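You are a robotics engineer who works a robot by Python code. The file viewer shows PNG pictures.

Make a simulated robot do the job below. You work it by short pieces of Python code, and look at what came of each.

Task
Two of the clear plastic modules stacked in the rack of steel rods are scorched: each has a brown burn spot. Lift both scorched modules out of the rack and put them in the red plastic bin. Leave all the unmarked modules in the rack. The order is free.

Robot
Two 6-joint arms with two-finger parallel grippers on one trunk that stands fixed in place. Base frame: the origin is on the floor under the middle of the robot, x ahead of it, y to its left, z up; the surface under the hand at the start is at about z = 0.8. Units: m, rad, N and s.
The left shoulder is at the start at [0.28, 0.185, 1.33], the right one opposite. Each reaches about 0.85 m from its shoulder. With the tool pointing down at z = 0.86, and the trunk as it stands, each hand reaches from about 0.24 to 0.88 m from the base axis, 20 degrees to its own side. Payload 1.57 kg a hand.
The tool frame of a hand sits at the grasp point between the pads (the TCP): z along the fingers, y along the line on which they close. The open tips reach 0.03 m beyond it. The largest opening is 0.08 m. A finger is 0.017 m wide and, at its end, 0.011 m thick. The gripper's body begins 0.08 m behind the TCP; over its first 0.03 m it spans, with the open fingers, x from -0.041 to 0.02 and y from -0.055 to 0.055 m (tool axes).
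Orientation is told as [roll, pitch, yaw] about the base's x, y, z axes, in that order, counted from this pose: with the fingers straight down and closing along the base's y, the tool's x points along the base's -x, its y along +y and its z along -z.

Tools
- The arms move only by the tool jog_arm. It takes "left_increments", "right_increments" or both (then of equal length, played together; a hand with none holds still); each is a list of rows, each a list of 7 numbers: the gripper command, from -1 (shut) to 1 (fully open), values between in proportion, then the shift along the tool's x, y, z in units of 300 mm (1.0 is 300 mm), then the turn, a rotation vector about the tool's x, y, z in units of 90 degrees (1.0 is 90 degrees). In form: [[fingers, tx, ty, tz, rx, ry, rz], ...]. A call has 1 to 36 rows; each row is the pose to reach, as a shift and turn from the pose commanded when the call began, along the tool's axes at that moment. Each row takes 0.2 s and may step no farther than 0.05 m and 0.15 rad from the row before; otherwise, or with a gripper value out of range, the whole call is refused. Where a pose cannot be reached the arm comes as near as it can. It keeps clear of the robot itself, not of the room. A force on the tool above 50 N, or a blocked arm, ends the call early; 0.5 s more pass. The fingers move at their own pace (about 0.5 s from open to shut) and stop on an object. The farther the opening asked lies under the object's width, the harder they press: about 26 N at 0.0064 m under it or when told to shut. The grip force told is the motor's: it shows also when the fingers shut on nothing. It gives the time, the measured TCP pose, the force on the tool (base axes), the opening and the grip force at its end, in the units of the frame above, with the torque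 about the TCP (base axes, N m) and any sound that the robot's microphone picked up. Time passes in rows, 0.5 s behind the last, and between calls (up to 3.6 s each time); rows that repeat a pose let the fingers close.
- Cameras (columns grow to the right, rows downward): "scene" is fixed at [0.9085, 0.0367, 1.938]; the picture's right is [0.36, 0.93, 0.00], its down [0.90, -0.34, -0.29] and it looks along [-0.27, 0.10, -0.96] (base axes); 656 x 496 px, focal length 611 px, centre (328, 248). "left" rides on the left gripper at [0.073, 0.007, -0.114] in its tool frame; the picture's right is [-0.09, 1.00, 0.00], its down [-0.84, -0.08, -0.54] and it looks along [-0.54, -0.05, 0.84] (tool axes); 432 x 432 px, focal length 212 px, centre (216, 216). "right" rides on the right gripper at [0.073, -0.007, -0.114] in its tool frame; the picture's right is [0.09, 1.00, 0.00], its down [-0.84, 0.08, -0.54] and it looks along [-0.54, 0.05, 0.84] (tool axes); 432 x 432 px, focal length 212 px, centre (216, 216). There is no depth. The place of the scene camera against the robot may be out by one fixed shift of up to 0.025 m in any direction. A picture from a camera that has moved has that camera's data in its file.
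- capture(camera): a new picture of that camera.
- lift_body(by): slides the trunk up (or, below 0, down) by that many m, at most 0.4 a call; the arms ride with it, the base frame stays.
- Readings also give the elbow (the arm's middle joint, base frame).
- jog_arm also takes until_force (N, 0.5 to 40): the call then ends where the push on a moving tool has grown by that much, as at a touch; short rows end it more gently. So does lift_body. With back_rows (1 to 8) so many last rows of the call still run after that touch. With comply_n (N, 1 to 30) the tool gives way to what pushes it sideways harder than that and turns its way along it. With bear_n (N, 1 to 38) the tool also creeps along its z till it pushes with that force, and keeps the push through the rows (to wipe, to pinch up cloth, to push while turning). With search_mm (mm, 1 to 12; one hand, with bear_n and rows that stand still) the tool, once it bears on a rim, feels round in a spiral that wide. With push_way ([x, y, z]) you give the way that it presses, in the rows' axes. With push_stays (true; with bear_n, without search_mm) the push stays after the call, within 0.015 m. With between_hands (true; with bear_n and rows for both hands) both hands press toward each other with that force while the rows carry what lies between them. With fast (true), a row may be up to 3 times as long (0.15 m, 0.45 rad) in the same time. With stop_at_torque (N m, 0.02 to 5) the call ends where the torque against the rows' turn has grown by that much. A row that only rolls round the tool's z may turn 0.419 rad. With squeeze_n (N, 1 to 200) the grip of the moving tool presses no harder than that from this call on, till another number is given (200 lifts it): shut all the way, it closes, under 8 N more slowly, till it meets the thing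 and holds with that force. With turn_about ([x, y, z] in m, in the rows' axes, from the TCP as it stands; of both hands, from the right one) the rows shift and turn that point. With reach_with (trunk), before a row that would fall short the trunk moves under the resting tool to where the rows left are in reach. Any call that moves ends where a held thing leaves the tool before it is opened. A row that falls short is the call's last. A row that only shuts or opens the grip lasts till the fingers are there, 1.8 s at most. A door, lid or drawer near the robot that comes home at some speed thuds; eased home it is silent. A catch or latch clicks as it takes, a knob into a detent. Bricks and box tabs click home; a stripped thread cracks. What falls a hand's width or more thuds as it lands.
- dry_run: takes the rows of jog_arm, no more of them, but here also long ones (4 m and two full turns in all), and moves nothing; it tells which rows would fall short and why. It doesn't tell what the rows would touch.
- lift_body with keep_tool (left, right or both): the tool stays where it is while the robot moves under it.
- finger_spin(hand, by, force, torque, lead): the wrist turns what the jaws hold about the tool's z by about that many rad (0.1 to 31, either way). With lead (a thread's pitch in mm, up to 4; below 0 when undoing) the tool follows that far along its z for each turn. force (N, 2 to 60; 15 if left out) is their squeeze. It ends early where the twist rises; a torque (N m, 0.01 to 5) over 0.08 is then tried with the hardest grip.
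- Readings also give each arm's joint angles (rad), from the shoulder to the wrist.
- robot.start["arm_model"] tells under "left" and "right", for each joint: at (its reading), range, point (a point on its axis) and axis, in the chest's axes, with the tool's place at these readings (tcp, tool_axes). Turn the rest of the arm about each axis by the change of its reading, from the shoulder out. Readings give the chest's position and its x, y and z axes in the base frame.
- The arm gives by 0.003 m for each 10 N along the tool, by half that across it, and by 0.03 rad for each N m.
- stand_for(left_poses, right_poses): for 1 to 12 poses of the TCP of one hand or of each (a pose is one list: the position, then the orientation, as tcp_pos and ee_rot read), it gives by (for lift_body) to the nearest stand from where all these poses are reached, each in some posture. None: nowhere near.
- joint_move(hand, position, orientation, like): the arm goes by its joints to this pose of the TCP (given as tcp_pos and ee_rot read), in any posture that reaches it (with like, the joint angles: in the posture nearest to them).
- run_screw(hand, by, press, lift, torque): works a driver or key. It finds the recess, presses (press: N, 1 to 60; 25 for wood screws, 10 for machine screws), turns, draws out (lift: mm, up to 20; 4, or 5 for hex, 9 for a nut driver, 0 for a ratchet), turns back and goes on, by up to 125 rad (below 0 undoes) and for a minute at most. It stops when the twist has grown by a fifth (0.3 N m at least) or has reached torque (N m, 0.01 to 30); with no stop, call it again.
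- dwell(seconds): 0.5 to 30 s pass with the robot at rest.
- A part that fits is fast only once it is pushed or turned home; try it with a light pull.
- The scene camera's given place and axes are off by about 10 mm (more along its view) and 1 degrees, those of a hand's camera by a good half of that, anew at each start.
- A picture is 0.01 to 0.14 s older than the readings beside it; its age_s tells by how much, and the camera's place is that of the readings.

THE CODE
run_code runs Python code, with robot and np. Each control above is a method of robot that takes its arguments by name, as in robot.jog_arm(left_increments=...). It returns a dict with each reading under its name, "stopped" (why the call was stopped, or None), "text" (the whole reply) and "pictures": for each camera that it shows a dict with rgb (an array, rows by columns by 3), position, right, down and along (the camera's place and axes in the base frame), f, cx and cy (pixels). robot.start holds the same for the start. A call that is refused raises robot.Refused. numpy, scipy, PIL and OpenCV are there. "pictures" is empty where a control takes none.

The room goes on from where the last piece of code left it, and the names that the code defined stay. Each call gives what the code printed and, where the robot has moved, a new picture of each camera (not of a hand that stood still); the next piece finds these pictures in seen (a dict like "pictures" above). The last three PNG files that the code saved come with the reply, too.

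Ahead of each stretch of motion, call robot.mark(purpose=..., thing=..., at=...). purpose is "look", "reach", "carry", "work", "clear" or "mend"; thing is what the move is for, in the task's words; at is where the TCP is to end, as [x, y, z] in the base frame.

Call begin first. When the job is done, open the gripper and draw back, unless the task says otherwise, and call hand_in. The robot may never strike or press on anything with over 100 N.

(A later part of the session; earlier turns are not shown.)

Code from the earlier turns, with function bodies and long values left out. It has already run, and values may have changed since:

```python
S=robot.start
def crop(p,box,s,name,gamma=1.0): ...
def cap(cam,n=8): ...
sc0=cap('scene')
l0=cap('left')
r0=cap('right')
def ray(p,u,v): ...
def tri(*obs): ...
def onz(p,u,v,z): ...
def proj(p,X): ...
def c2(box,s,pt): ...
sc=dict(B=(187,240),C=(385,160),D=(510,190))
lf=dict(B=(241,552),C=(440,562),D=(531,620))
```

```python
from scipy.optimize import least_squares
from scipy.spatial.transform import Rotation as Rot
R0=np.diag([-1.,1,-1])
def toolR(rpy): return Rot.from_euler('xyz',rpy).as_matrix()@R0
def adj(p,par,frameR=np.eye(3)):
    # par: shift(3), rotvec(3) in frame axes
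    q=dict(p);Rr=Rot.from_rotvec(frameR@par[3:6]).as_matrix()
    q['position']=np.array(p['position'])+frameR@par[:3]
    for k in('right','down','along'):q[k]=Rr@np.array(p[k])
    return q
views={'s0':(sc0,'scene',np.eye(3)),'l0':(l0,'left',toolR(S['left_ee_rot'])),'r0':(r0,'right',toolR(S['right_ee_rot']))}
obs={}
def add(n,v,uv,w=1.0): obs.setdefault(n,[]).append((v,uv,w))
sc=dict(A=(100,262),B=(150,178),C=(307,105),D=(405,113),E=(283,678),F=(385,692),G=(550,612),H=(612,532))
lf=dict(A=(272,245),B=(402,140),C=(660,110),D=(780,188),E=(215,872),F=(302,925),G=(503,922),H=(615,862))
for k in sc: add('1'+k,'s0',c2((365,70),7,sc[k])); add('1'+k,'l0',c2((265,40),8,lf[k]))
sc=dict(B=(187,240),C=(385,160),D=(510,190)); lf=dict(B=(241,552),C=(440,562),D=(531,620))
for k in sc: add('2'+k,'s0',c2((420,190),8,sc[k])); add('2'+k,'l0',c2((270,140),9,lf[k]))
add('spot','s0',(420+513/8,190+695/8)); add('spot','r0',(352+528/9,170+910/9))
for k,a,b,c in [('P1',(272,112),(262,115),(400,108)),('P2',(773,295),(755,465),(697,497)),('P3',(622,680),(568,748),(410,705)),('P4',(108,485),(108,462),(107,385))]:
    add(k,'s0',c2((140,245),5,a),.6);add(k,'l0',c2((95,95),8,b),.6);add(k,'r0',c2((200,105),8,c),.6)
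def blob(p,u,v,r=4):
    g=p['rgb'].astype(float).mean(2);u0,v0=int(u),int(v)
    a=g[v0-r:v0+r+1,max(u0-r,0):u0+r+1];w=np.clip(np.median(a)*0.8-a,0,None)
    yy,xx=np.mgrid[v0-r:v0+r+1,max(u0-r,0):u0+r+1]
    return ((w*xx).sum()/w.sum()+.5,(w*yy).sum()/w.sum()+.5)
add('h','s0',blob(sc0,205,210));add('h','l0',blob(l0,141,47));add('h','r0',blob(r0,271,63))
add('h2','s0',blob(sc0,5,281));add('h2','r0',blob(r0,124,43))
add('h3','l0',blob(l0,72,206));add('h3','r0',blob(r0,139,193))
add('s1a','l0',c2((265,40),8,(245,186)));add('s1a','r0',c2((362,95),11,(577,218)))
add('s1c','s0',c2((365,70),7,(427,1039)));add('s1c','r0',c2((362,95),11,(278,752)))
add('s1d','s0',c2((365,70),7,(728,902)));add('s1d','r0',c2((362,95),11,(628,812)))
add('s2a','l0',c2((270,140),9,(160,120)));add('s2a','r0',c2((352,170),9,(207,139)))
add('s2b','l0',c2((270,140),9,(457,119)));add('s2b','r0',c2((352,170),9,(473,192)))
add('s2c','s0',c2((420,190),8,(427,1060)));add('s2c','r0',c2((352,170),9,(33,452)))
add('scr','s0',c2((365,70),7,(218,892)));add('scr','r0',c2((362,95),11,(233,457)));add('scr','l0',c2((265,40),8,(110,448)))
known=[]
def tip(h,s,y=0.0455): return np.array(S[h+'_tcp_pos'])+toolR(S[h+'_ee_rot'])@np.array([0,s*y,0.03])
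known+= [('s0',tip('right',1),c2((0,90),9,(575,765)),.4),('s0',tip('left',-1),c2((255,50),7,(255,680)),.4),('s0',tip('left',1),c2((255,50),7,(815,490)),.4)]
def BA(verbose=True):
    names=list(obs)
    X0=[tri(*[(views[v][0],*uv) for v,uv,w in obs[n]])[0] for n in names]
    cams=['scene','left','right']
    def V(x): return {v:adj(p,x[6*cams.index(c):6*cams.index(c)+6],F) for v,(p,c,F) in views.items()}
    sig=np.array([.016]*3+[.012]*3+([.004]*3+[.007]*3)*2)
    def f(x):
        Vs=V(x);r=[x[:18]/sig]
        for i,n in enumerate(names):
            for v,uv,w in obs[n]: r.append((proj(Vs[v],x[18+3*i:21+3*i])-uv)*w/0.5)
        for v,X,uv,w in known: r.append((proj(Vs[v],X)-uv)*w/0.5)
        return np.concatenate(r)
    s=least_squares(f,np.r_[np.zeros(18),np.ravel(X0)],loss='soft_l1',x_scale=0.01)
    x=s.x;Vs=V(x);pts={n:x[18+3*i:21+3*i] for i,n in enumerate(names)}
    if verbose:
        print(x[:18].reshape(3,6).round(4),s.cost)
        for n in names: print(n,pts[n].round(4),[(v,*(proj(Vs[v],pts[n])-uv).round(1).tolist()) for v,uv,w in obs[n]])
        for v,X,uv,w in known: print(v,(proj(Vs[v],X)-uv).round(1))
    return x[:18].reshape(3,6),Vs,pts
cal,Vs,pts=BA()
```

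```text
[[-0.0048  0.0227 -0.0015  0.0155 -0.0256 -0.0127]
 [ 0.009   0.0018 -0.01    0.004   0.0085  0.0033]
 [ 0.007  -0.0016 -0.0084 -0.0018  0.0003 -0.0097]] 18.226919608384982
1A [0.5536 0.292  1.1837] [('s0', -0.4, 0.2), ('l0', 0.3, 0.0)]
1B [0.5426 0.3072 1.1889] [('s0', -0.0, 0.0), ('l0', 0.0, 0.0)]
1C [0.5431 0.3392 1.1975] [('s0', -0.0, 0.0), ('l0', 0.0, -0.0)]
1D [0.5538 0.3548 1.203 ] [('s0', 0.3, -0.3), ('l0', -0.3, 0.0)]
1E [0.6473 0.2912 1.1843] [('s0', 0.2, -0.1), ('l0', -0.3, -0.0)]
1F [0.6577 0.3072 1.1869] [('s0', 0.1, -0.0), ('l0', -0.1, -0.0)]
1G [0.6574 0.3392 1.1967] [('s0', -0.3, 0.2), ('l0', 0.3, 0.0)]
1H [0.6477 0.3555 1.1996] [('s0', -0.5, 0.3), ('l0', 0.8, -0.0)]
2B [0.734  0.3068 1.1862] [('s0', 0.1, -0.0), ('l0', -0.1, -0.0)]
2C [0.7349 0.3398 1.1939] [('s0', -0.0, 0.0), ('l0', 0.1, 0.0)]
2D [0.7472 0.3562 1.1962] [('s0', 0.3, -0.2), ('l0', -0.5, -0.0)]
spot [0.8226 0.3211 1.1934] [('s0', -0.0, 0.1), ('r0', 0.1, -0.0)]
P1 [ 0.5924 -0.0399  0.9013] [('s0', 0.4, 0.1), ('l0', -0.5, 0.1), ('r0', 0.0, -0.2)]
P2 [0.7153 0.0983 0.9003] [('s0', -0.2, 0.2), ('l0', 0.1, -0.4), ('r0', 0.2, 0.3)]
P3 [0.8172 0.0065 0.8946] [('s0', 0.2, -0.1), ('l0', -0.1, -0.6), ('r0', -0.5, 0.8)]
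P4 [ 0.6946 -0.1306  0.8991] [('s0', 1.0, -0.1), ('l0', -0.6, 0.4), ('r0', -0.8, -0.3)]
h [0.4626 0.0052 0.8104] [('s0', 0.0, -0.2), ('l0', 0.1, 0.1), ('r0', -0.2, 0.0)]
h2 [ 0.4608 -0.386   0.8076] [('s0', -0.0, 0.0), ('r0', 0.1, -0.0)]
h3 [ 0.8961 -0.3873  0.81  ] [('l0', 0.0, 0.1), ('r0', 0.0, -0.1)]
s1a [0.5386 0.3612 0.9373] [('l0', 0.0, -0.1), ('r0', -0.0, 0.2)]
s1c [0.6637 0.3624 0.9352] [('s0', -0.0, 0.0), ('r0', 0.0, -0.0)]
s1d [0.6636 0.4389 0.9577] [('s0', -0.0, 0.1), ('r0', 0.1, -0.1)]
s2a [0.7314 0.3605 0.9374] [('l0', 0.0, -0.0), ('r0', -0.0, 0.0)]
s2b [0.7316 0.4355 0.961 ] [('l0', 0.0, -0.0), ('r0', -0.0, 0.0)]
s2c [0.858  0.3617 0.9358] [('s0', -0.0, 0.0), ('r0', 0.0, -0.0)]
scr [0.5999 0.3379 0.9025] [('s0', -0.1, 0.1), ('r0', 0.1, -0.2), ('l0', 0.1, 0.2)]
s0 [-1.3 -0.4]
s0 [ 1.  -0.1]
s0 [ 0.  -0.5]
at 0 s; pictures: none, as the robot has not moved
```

```python
# rack plane from plate holes and rod tops
def plane(Pn):
    Pn=np.array(Pn);c=Pn.mean(0);n=np.linalg.svd(Pn-c)[2][2];return c,n*np.sign(n[2])
cb,nb=plane([pts[k] for k in('s1a','s1c','s1d','s2a','s2b','s2c')]);print(cb,nb,np.degrees(np.arctan2(-nb[1],nb[2])))
ct,nt=plane([pts[k] for k in pts if k[0] in '12']);print(ct,nt,np.degrees(np.arctan2(-nt[1],nt[2])))
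t1=np.mean([pts['1'+k] for k in 'ABCDEFGH'],0); b1=(pts['s1a']+pts['s1d'])/2
print(t1,b1,(t1-b1)/np.linalg.norm(t1-b1),np.linalg.norm(t1-b1))
def onplane(p,u,v,c,n):
    o,d=ray(p,u,v);return (o+d*((c-o)@n)/(d@n)).round(4)
for k,p in dict(A=(122,340),B=(187,240),C=(385,160),D=(510,190),E=(360,885),F=(493,905),G=(700,815),H=(772,715)).items():
    print(k,onplane(Vs['s0'],*c2((420,190),8,p),ct,nt))

cmd={h:(np.array(S[h+'_tcp_pos']),toolR(S[h+'_ee_rot'])) for h in('left','right')}
def rows_from(h,poses):
    p0,Rc=cmd[h];out=[]
    for g,p,Rm in poses:
        out.append([float(g),*(Rc.T@(np.array(p)-p0)/0.3).tolist(),*(Rot.from_matrix(Rc.T@Rm).as_rotvec()/(np.pi/2)).tolist()])
    return out
def ease(n):
    t=np.arange(1,n+1)/n;return 0.5-0.5*np.cos(np.pi*t)
def line(h,p1,R1,g,n,g0=None):
    p0,Rc=cmd[h];rv=Rot.from_matrix(Rc.T@R1).as_rotvec()
    return [(g if g0 is None else g0+(g-g0)*s,p0+(np.array(p1)-p0)*s,Rc@Rot.from_rotvec(rv*s).as_matrix()) for s in ease(n)]
def show(r,h='left'):
    print('stopped',r['stopped'],'t',r['clock'],{k[len(h)+1:]:r[k] for k in r if k.startswith(h+'_')})
def go(h,poses,**kw):
    r=robot.jog_arm(**{h+'_increments':rows_from(h,poses)},**kw)
    if r['stopped'] is None: cmd[h]=(np.array(poses[-1][1]),poses[-1][2])
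    else: cmd[h]=(np.array(r[h+'_tcp_pos']),toolR(r[h+'_ee_rot']))
    print(r['text']);return r
tilt=0.297
nax=np.array([0,-np.sin(tilt),np.cos(tilt)]);Rg=toolR([tilt,0,0])
top=np.array([0.794,0.323,1.191])
poses=line('left',top+0.085*nax,Rg,1,9)
print(robot.dry_run(left_increments=rows_from('left',poses+[(1,top+0.02*nax,Rg)]))['text'])
```

```text
[0.69780197 0.38670101 0.94406542] [ 4.21745888e-04 -2.88531492e-01  9.57470313e-01] 16.770060524034452
[0.63812037 0.3262909  1.19244461] [ 0.02023026 -0.25227367  0.96744443] 14.615154775430266
[0.60040169 0.32330222 1.19258111] [0.60108803 0.40008125 0.94749349] [-0.00267229 -0.29894477  0.95426667] 0.2568334758929099
A [0.7446 0.2914 1.1811]
B [0.7338 0.307  1.1854]
C [0.7349 0.3398 1.1939]
D [0.7477 0.3551 1.1977]
E [0.84   0.2902 1.1788]
F [0.8509 0.3072 1.183 ]
G [0.8505 0.3408 1.1918]
H [0.8406 0.3567 1.1962]
every row is in reach
at 0 s; pictures: scene
```

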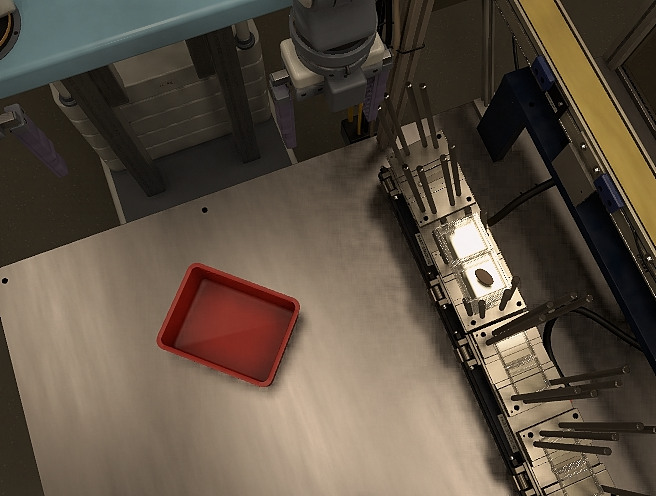

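```python
print(onz(Vs['s0'],385,148,0.81), onz(Vs['l0'],293,28,0.81))
for z in(0.81,1.0,1.2,1.4,1.6): print(z,proj(Vs['s0'],[0.45,0.35,z]).round(),proj(Vs['l0'],[0.45,0.35,z]).round())
crop(sc0,(0,0,656,496),2,'a.png',0.55)
crop(l0,(0,0,432,432),2.5,'b.png',0.55)
crop(r0,(0,0,432,432),2.5,'c.png',0.6)
```

```text
[0.4673 0.3839 0.81  ] [0.4636 0.3862 0.81  ]
0.81 [366. 146.] [278.  23.]
1.0 [375.  98.] [306.  -4.]
1.2 [390.  26.] [387. -82.]
1.4 [412. -88.] [ 2240. -1868.]
1.6 [ 452. -296.] [ 15. 277.]
at 0 s; pictures: a.png, b.png, c.png
```

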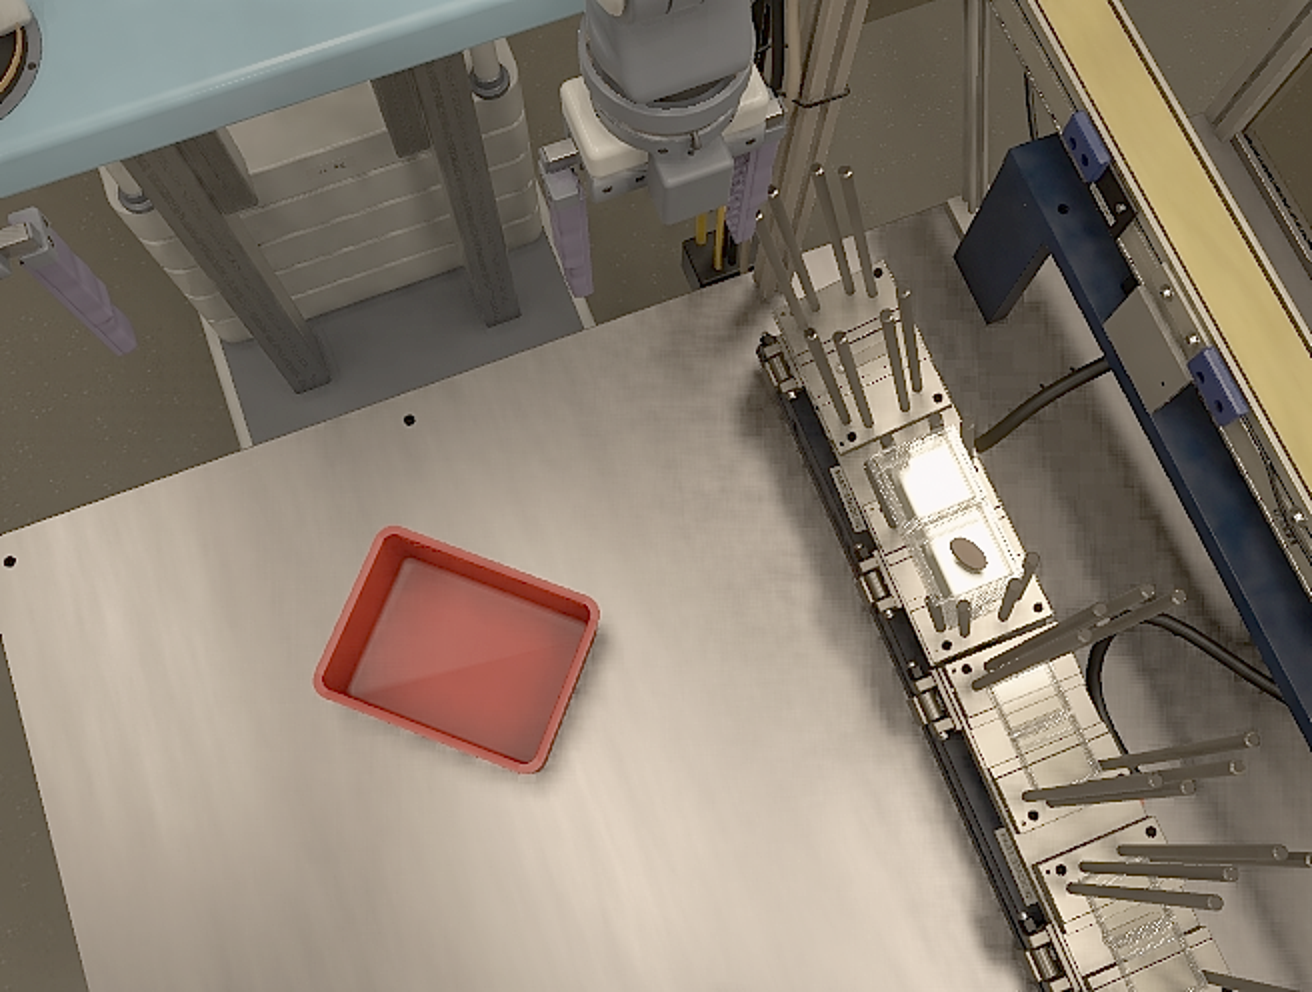

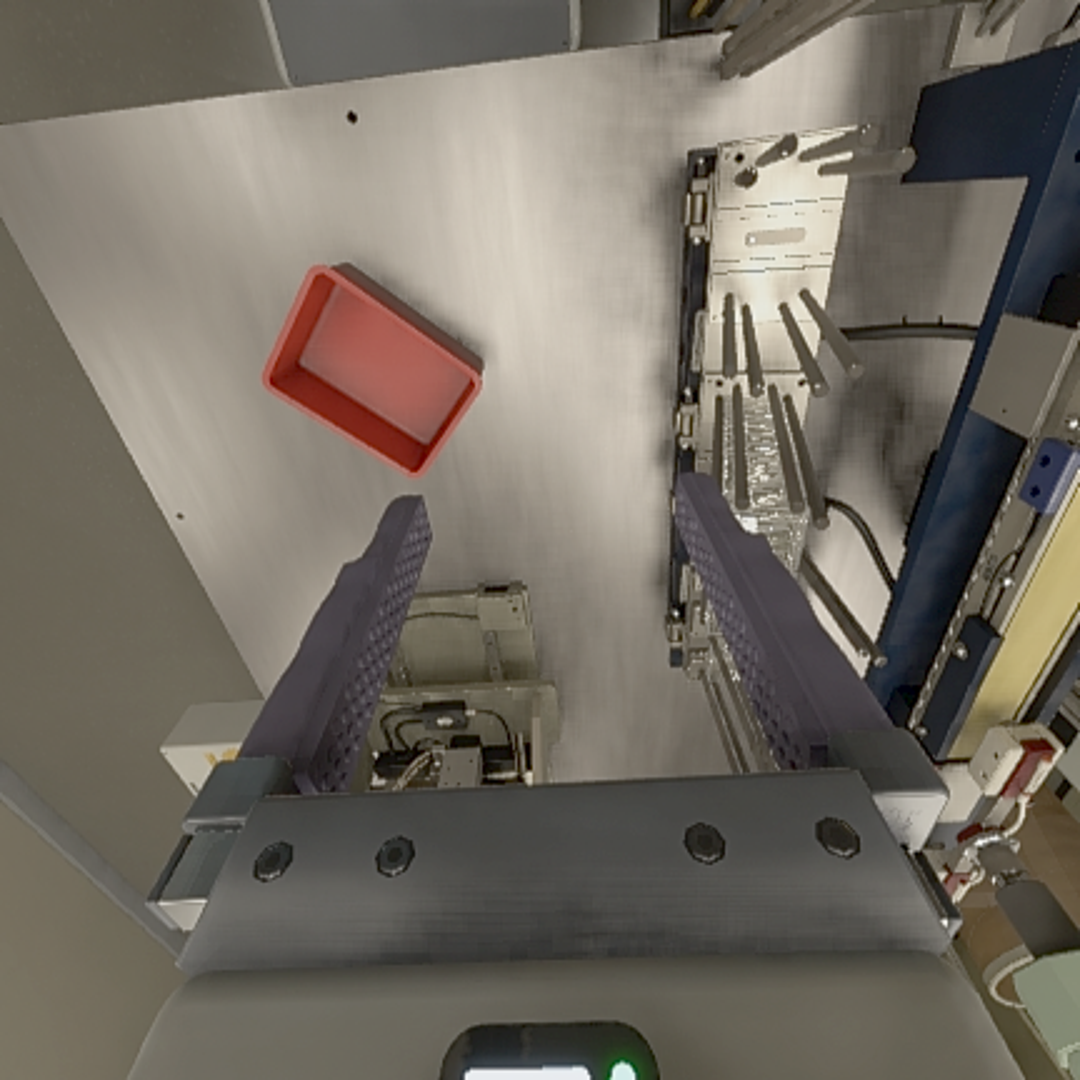

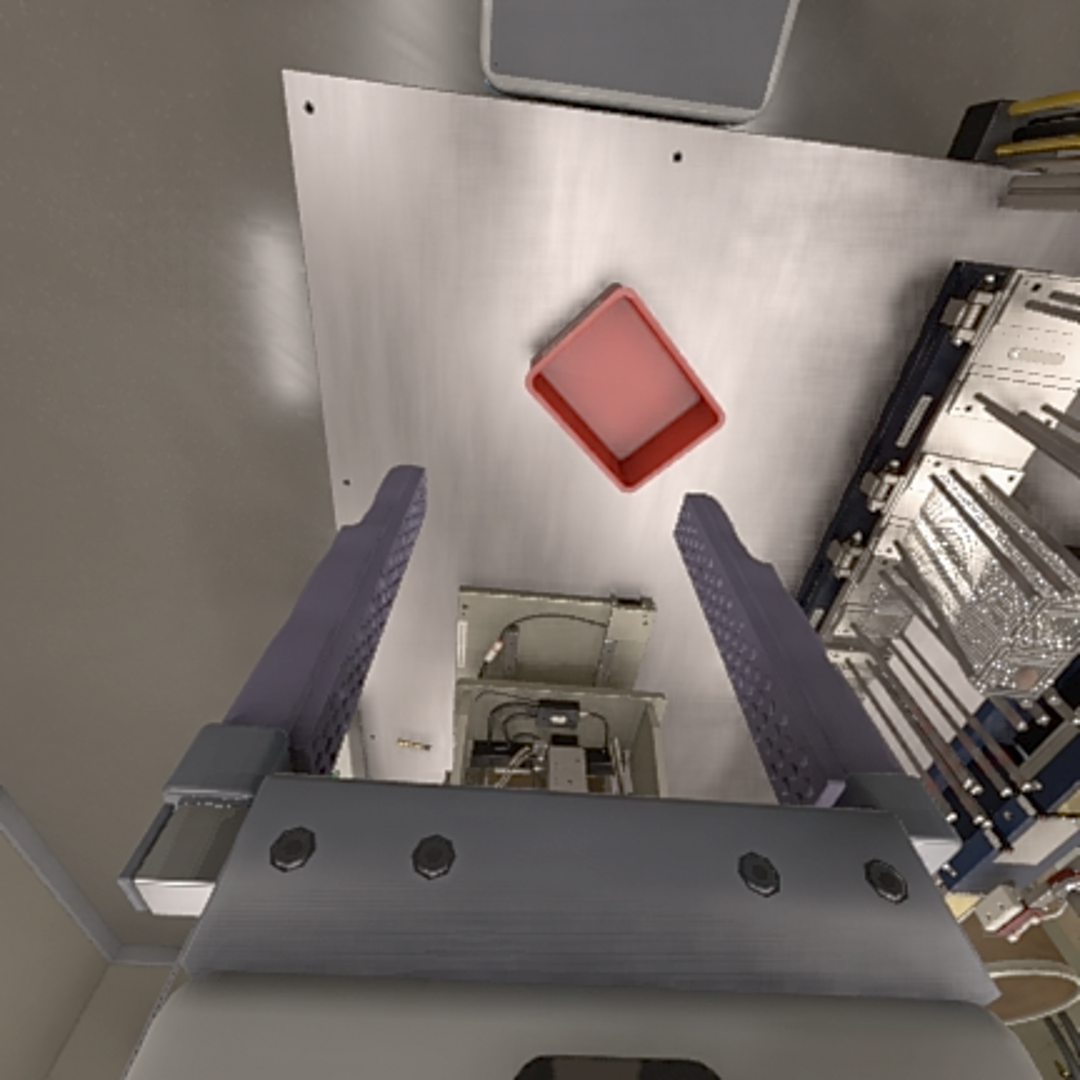

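```python
robot.mark(purpose='reach',thing='top scorched module',at=(top+0.028*nax).round(3).tolist())
r1=go('left',line('left',top+0.085*nax,Rg,1,10))
l1=cap('left');sc1=cap('scene')
crop(l1,(126,100,306,300),6,'a.png',0.9)
```

```text
clock: 2.6
left_tcp_pos: [0.7934, 0.298, 1.2713]
left_ee_rot: [0.298, 0.005, 0.002]
left_ft_force: [-0.1, -0.1, 0.1]
left_moment: [-0.01, -0.02, -0.04]
left_width: 0.08
left_finger_force: 0.0
left_joint angles: [0.093, 0.674, 0.0, 1.288, -0.321, 1.176, 0.033]
left_elbow: [0.5108, 0.2056, 1.5673]
right_tcp_pos: [0.5938, -0.1333, 1.3941]
right_ee_rot: [-0.001, 0.0, 0.001]
right_ft_force: [-0.4, 0.2, -0.5]
right_moment: [-0.02, 0.03, 0.01]
right_width: 0.0797
right_finger_force: 0.0
right_joint angles: [-0.166, -0.023, 0.0, 1.854, 0.0, 1.311, 0.166]
right_elbow: [0.3066, -0.1822, 1.6601]
left joints allow a turn about the tool's z of: [2.967, -2.967]
trunk travel left (down, up): [-0.925, 0.065]
chest position: [0.2794, 0.0004, 1.3307]
chest axes: [[1.0, 0.0, -0.0001], [0.0, 1.0, 0.0], [0.0001, 0.0, 1.0]]
at 3 s; pictures: scene, left, a.png
```

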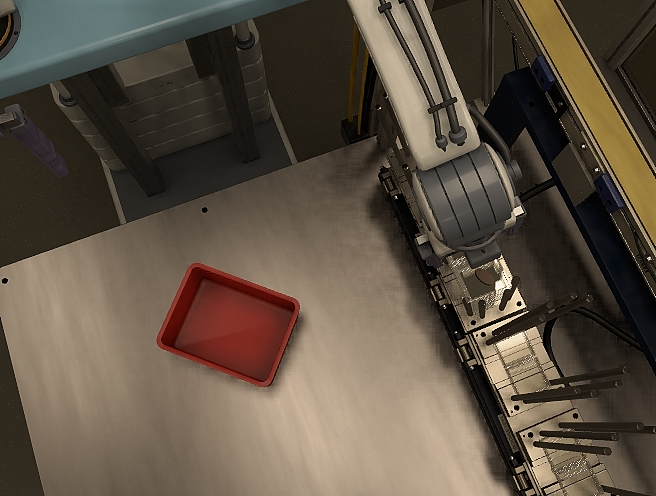

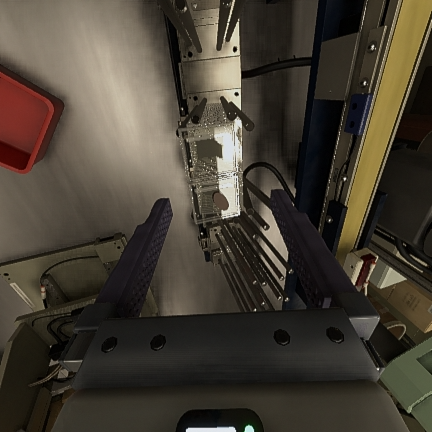

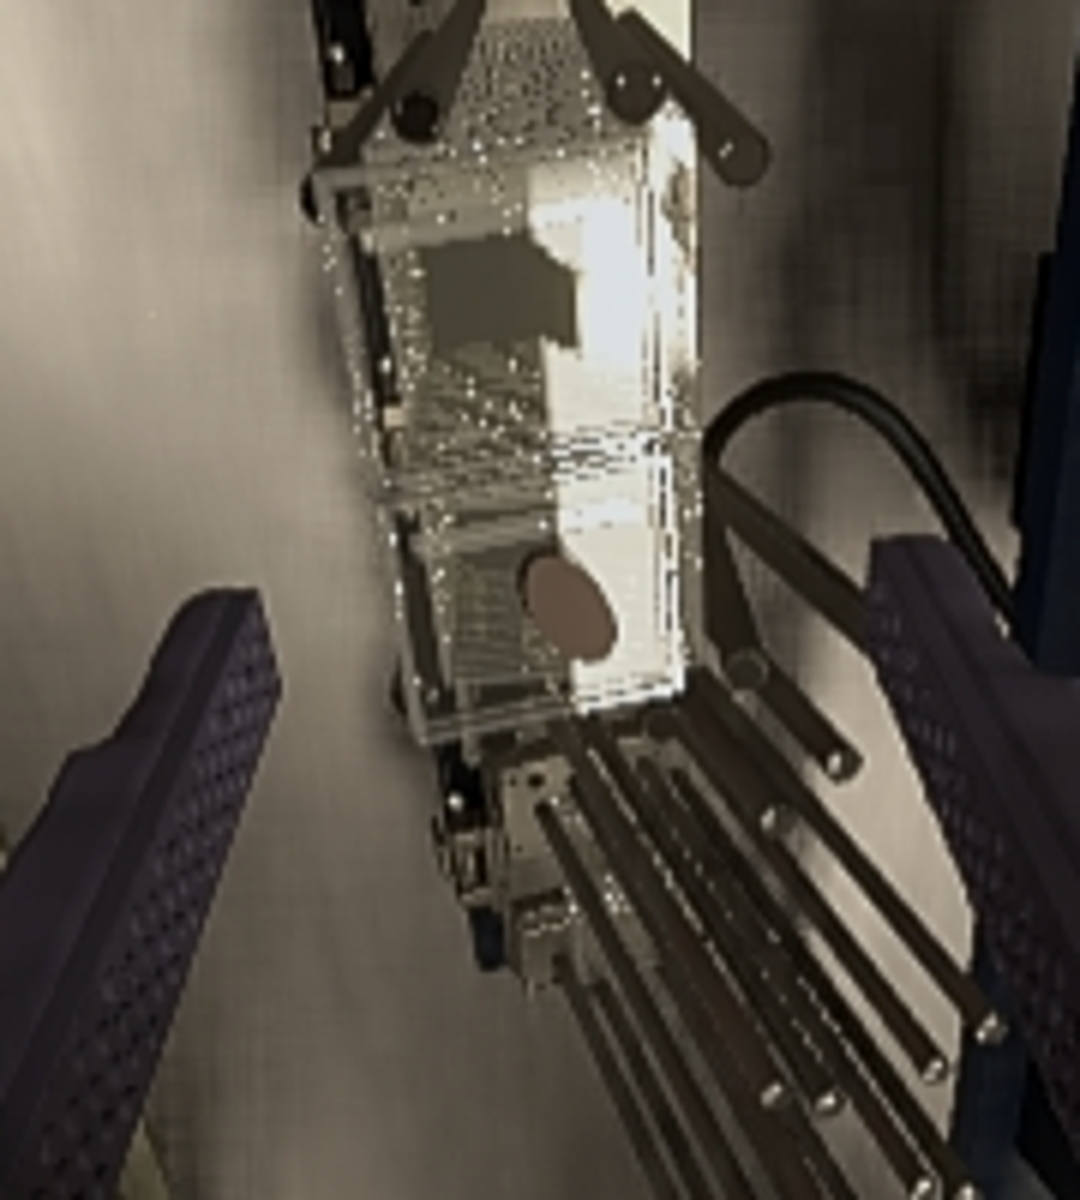

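```python
l1=cap('left',16)
crop(l1,(166,90,266,170),12,'a.png',0.8)
crop(l1,(176,160,266,240),13,'b.png',0.8)
crop(sc1,(440,235,540,335),11,'c.png',0.8)
```

```text
at 3 s; pictures: a.png, b.png, c.png
```

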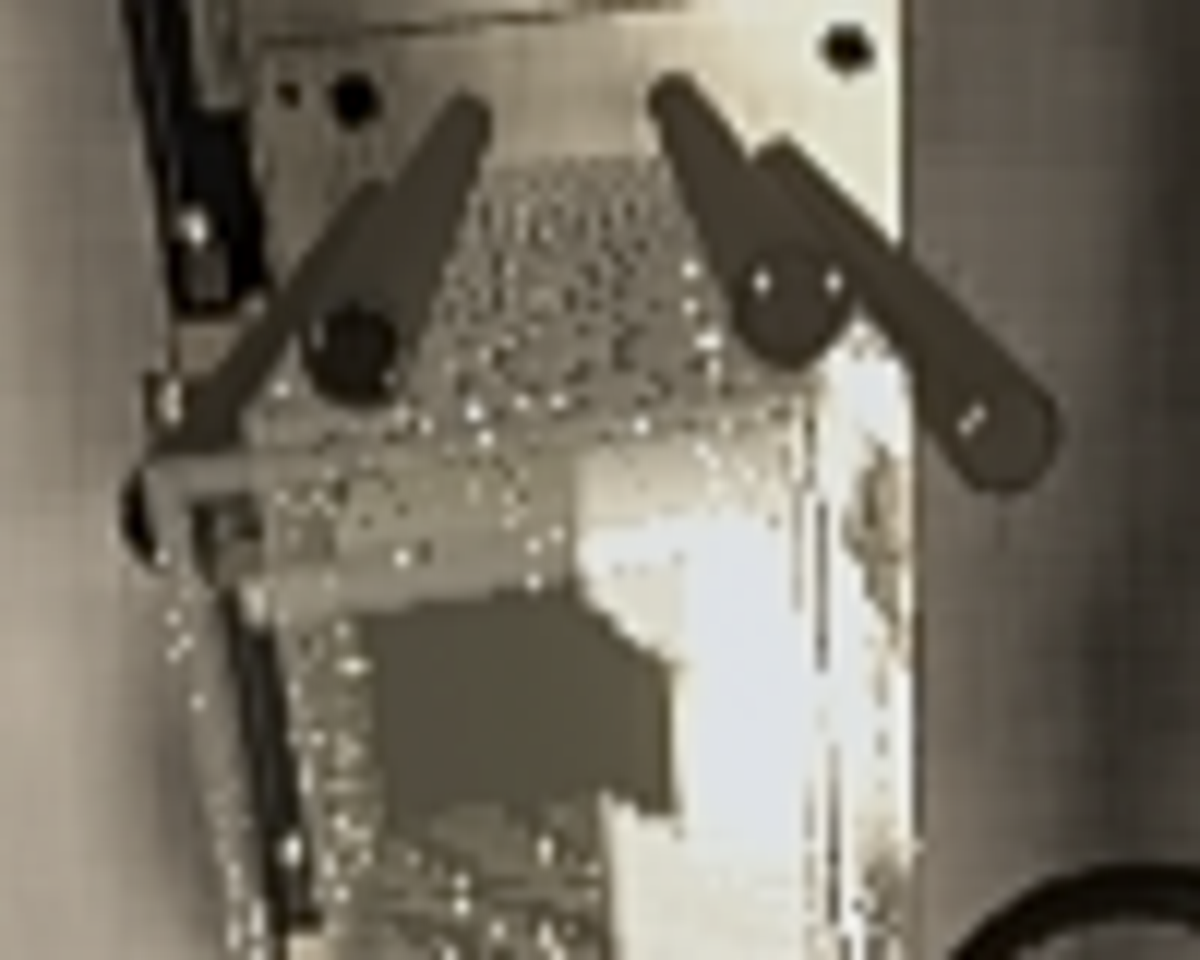

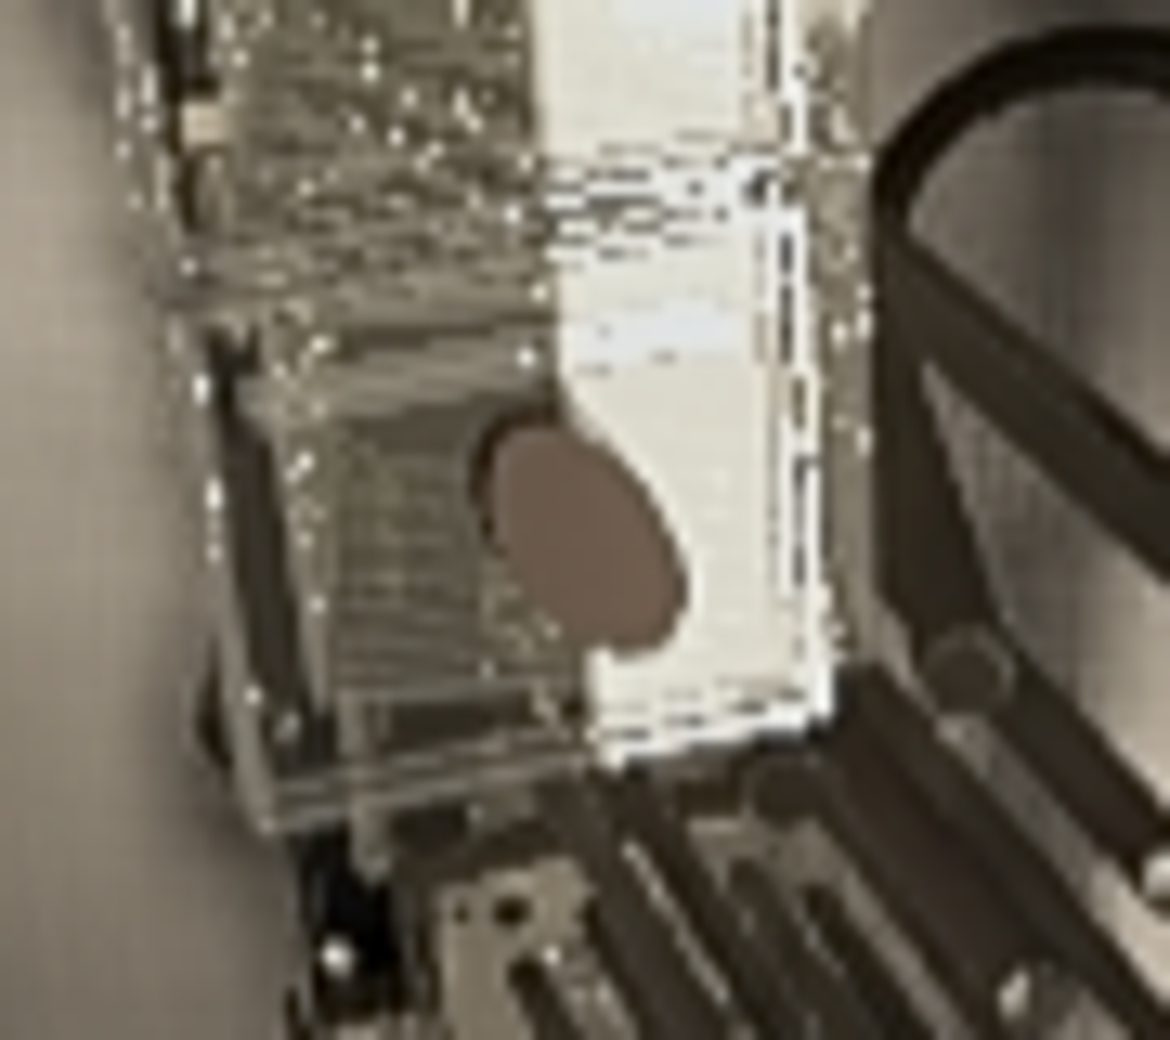

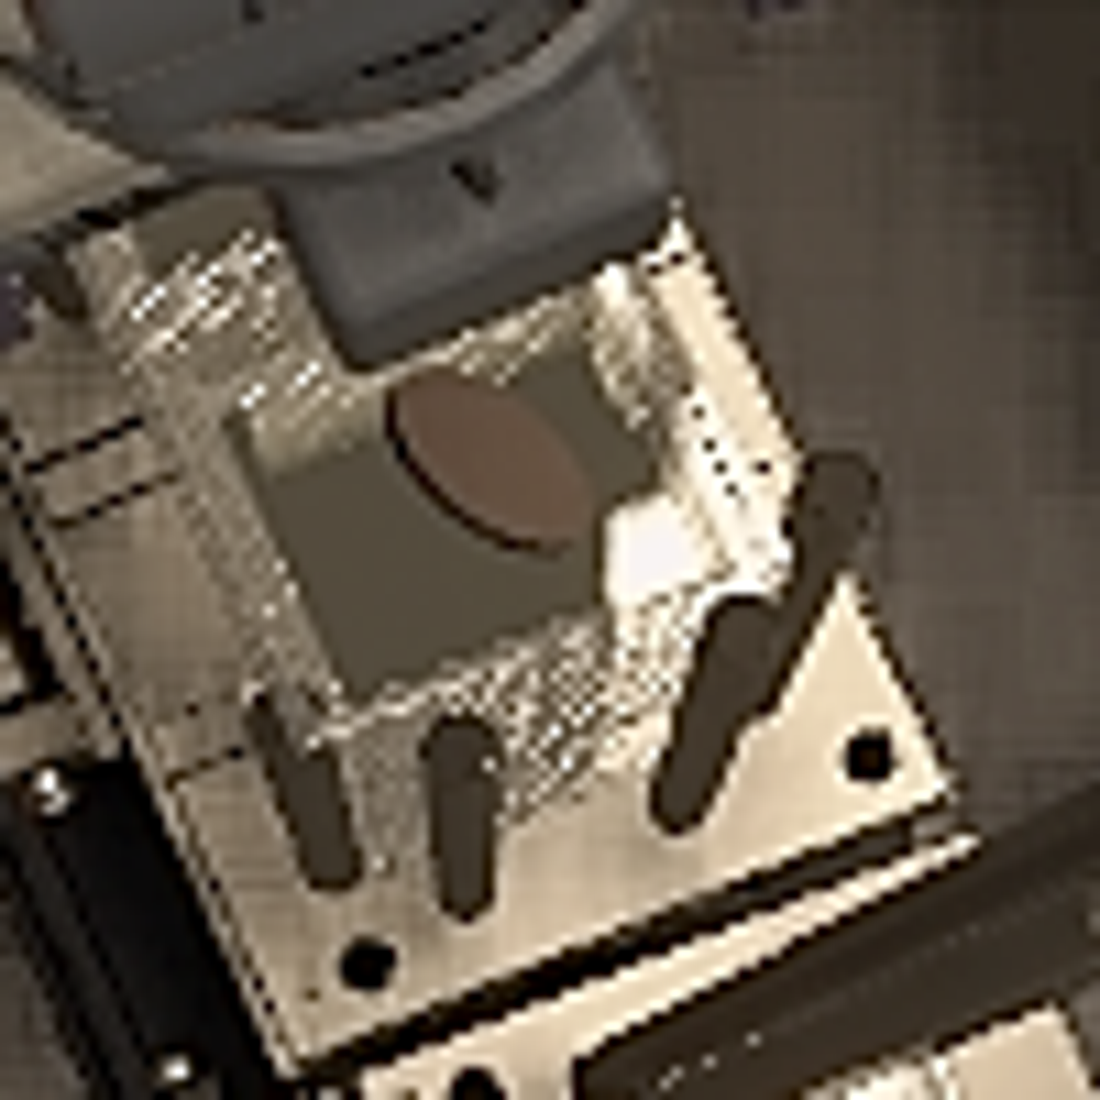

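```python
views['l1']=(l1,'left',toolR(r1['left_ee_rot']))
A=lambda p:c2((166,90),12,p); B=lambda p:c2((176,160),13,p)
add('s2a','l1',A((352,98)));add('s2b','l1',A((846,48)))
add('2B','l1',A((350,352)));add('2C','l1',A((790,308)));add('2D','l1',A((1002,432)))
add('2H','l1',B((968,672)));add('2H','s0',c2((440,235),11,(838,492)))
add('2G','l1',B((785,790)),.5);add('2G','s0',c2((440,235),11,(738,633)),.5)
add('spot','l1',B((585,538)))
add('s3a','l1',B((510,910)));add('s3a','s0',c2((470,310),6,(78,147)))
add('s1c','l1',blob(l1,191,59,3));add('s1d','l1',blob(l1,235,54,3))
# finger tips in the left camera (inner, camera-side corner)
cal,Vs,pts=BA()
crop(l1,(130,180,330,260),6,'a.png',0.6)
crop(l1,(150,0,270,100),8,'b.png',0.8)
```

```text
[[-0.0055  0.0211  0.0066  0.0184 -0.0319 -0.0124]
 [ 0.0127  0.0008 -0.0108 -0.0033  0.0059  0.0013]
 [ 0.0105 -0.004  -0.006  -0.002  -0.002  -0.0105]] 59.08751732996768
1A [0.5505 0.297  1.1747] [('s0', -0.6, 0.2), ('l0', 0.5, 0.0)]
1B [0.5391 0.3128 1.1795] [('s0', -0.1, 0.1), ('l0', 0.1, 0.0)]
1C [0.5394 0.3457 1.1885] [('s0', 0.1, -0.1), ('l0', -0.1, 0.0)]
1D [0.5505 0.3616 1.1947] [('s0', 0.5, -0.4), ('l0', -0.4, 0.0)]
1E [0.6468 0.2957 1.1777] [('s0', 0.1, -0.0), ('l0', -0.1, -0.0)]
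1F [0.6574 0.312  1.1805] [('s0', -0.0, 0.0), ('l0', 0.0, 0.0)]
1G [0.657  0.3447 1.1906] [('s0', -0.3, 0.2), ('l0', 0.3, 0.0)]
1H [0.6471 0.3613 1.1935] [('s0', -0.5, 0.3), ('l0', 0.7, -0.0)]
2B [0.7355 0.3113 1.1812] [('s0', 0.0, 0.2), ('l0', 0.0, 0.3), ('l1', 0.0, -0.3)]
2C [0.7361 0.345  1.189 ] [('s0', -0.1, 0.1), ('l0', 0.0, 0.0), ('l1', 0.1, -0.0)]
2D [0.7478 0.362  1.1909] [('s0', 0.1, -0.7), ('l0', -0.4, -0.6), ('l1', 0.1, 0.6)]
spot [0.825  0.3275 1.1857] [('s0', 0.2, -0.0), ('r0', 0.1, -0.2), ('l1', -0.2, 0.1)]
P1 [ 0.592  -0.0407  0.8872] [('s0', 0.2, -0.1), ('l0', -0.1, 0.2), ('r0', -0.2, -0.2)]
P2 [0.7173 0.1004 0.8865] [('s0', -0.2, 0.1), ('l0', 0.3, -0.4), ('r0', 0.1, 0.4)]
P3 [0.8215 0.0068 0.8812] [('s0', 0.2, -0.2), ('l0', -0.0, -0.6), ('r0', -0.7, 1.0)]
P4 [ 0.6963 -0.1333  0.8849] [('s0', 0.8, -0.2), ('l0', -0.4, 0.4), ('r0', -1.1, -0.3)]
h [0.4596 0.0055 0.793 ] [('s0', -0.2, -0.6), ('l0', 0.5, 0.3), ('r0', -0.3, -0.0)]
h2 [ 0.4577 -0.3945  0.7863] [('s0', -0.1, 0.0), ('r0', 0.2, -0.0)]
h3 [ 0.9027 -0.3947  0.793 ] [('l0', 0.0, 0.1), ('r0', 0.0, -0.1)]
s1a [0.536  0.3694 0.9228] [('l0', -0.0, 0.1), ('r0', 0.0, -0.1)]
s1c [0.6653 0.3696 0.9227] [('s0', 0.1, 0.4), ('r0', -0.2, 0.5), ('l1', 0.0, -1.3)]
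s1d [0.6651 0.4477 0.9454] [('s0', 0.1, 0.5), ('r0', -0.1, 0.4), ('l1', 0.0, -3.0)]
s2a [0.7322 0.3679 0.9256] [('l0', -0.1, -0.5), ('r0', 0.4, -0.1), ('l1', -0.1, 0.5)]
s2b [0.7327 0.4456 0.9485] [('l0', -0.0, -0.5), ('r0', 0.4, -0.1), ('l1', -0.2, 0.6)]
s2c [0.8627 0.3697 0.9225] [('s0', 0.0, -0.0), ('r0', -0.1, 0.0)]
scr [0.5992 0.3455 0.8873] [('s0', 0.0, -0.1), ('r0', -0.0, -0.3), ('l0', 0.0, 0.3)]
2H [0.8438 0.3613 1.193 ] [('l1', 0.0, -0.0), ('s0', -0.0, 0.0)]
2G [0.8543 0.3443 1.1895] [('l1', 0.2, -0.0), ('s0', -0.2, 0.1)]
s3a [0.8907 0.3094 1.1404] [('l1', -12.0, -0.0), ('s0', 0.8, -0.1)]
s0 [ 0.2 -0.8]
s0 [0.1 0. ]
s0 [-1.7  0.1]
at 3 s; pictures: a.png, b.png
```

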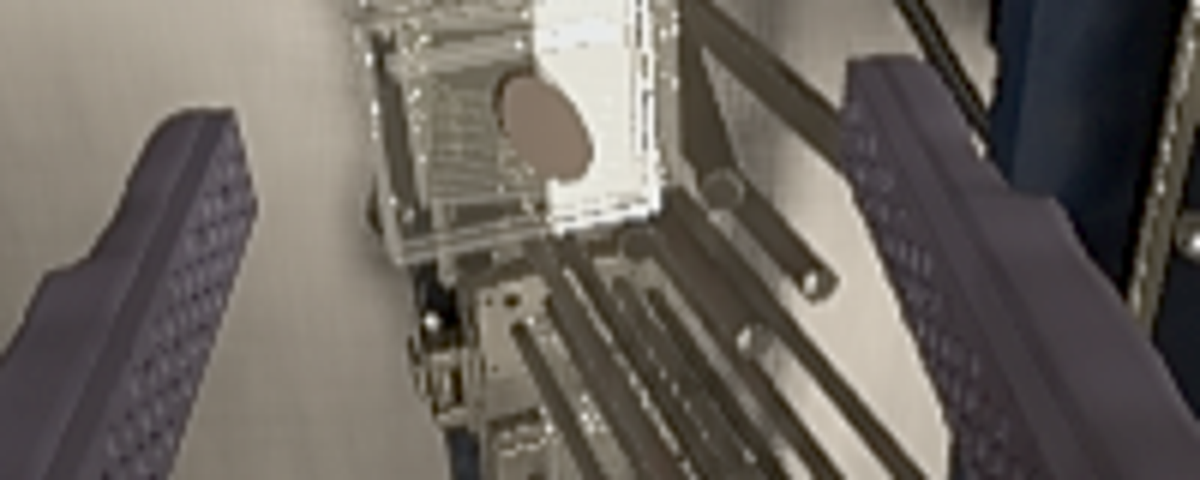

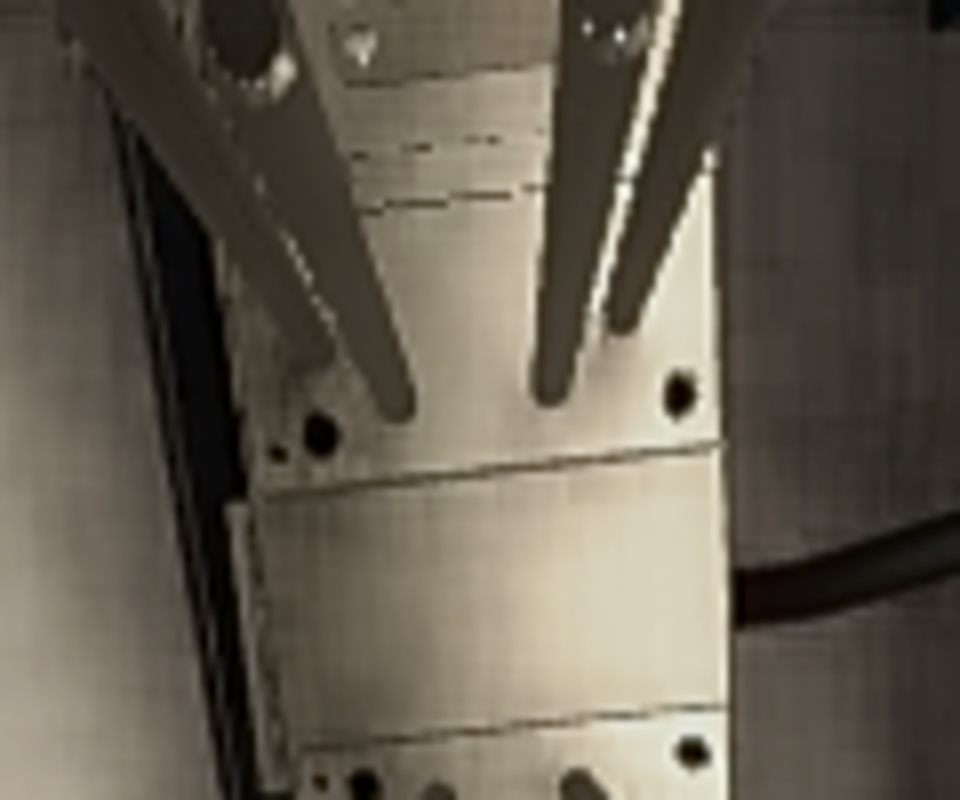

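```python
del obs['s3a']
obs['s1c'][-1]=('l1',c2((150,0),8,(321,434)),1);obs['s1d'][-1]=('l1',c2((150,0),8,(680,394)),1)
add('s4a','l1',B((510,910)));add('s4a','s0',c2((470,310),6,(362,748)))
crop(l1,(150,190,190,230),20,'a.png',0.5)
crop(l1,(258,182,298,222),20,'b.png',0.5)
Rl=toolR(r1['left_ee_rot']);pl=np.array(r1['left_tcp_pos'])
known=known[:3]
for X,uv in [((0.0065,-0.04,0.03),(233,110)),((-0.0065,-0.04,0.03),(257,208)),((0.0065,0.04,0.03),(848,62)),((-0.0065,0.04,0.03),(845,170))]:
    known.append(('l1',pl+Rl@np.array(X),c2((130,180),6,uv),.4))
cal,Vs,pts=BA()
```

```text
[[-0.0054  0.0228  0.0007  0.0153 -0.0285 -0.0108]
 [ 0.0135 -0.0019 -0.0105 -0.0022  0.0027  0.0003]
 [ 0.0079 -0.0031 -0.0061 -0.0006 -0.0011 -0.0128]] 32.6948917218141
1A [0.5506 0.2935 1.1759] [('s0', -0.7, 0.2), ('l0', 0.7, 0.0)]
1B [0.5392 0.3093 1.1803] [('s0', -0.2, 0.1), ('l0', 0.2, 0.0)]
1C [0.5394 0.3422 1.189 ] [('s0', 0.0, -0.0), ('l0', -0.0, 0.0)]
1D [0.5504 0.358  1.1952] [('s0', 0.4, -0.4), ('l0', -0.4, 0.0)]
1E [0.6463 0.2923 1.1793] [('s0', -0.0, 0.0), ('l0', 0.0, 0.0)]
1F [0.6569 0.3085 1.182 ] [('s0', -0.1, 0.0), ('l0', 0.1, 0.0)]
1G [0.6564 0.341  1.1919] [('s0', -0.3, 0.2), ('l0', 0.3, 0.0)]
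1H [0.6466 0.3576 1.1946] [('s0', -0.4, 0.3), ('l0', 0.6, -0.0)]
2B [0.7347 0.3078 1.1834] [('s0', 0.2, 0.4), ('l0', 0.1, 0.5), ('l1', -0.1, -0.5)]
2C [0.7352 0.3411 1.1911] [('s0', 0.0, 0.2), ('l0', -0.0, 0.2), ('l1', 0.0, -0.2)]
2D [0.7467 0.3578 1.1931] [('s0', 0.1, -0.6), ('l0', -0.5, -0.4), ('l1', 0.1, 0.4)]
spot [0.8229 0.3238 1.1882] [('s0', 0.2, -0.1), ('r0', 0.1, -0.2), ('l1', -0.2, 0.1)]
P1 [ 0.5925 -0.0415  0.8951] [('s0', 0.3, 0.0), ('l0', -0.3, 0.2), ('r0', -0.1, -0.2)]
P2 [0.7162 0.098  0.8941] [('s0', -0.2, 0.1), ('l0', 0.2, -0.5), ('r0', 0.2, 0.4)]
P3 [0.8192 0.0058 0.8894] [('s0', 0.2, -0.2), ('l0', -0.1, -0.7), ('r0', -0.6, 1.1)]
P4 [ 0.6957 -0.1327  0.8932] [('s0', 0.9, -0.2), ('l0', -0.5, 0.4), ('r0', -1.0, -0.3)]
h [0.4618 0.0037 0.8023] [('s0', -0.0, -0.2), ('l0', 0.1, 0.1), ('r0', -0.2, 0.0)]
h2 [ 0.4612 -0.3902  0.8004] [('s0', -0.1, 0.0), ('r0', 0.1, -0.0)]
h3 [ 0.9    -0.3905  0.8031] [('l0', 0.0, 0.0), ('r0', 0.0, -0.0)]
s1a [0.5368 0.3641 0.9285] [('l0', -0.0, 0.0), ('r0', 0.0, -0.0)]
s1c [0.6632 0.365  0.9274] [('s0', 0.1, -0.1), ('r0', 0.0, -0.1), ('l1', -0.1, 0.1)]
s1d [0.6632 0.4419 0.9504] [('s0', 0.0, 0.1), ('r0', 0.0, 0.0), ('l1', -0.0, -0.1)]
s2a [0.732  0.364  0.9294] [('l0', 0.0, -0.4), ('r0', 0.1, 0.2), ('l1', -0.1, 0.1)]
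s2b [0.7324 0.4409 0.9521] [('l0', -0.0, -0.4), ('r0', 0.1, 0.1), ('l1', -0.1, 0.2)]
s2c [0.8593 0.3644 0.9287] [('s0', 0.0, -0.0), ('r0', -0.1, 0.0)]
scr [0.5991 0.34   0.8944] [('s0', 0.0, 0.0), ('r0', 0.1, -0.2), ('l0', -0.1, 0.2)]
2H [0.8416 0.3572 1.1952] [('l1', -0.0, 0.0), ('s0', 0.0, -0.0)]
2G [0.852  0.3404 1.1918] [('l1', 0.1, -0.0), ('s0', -0.1, 0.1)]
s4a [1.0558 0.3738 0.9267] [('l1', -0.0, -0.0), ('s0', 0.0, -0.0)]
s0 [-0.5 -1.3]
s0 [ 1.1 -0.5]
s0 [ 0.1 -0.7]
l1 [1.4 1.9]
l1 [ 0.5 -1.2]
l1 [-3.9  1.8]
l1 [-4.  -2.3]
at 3 s; pictures: a.png, b.png
```

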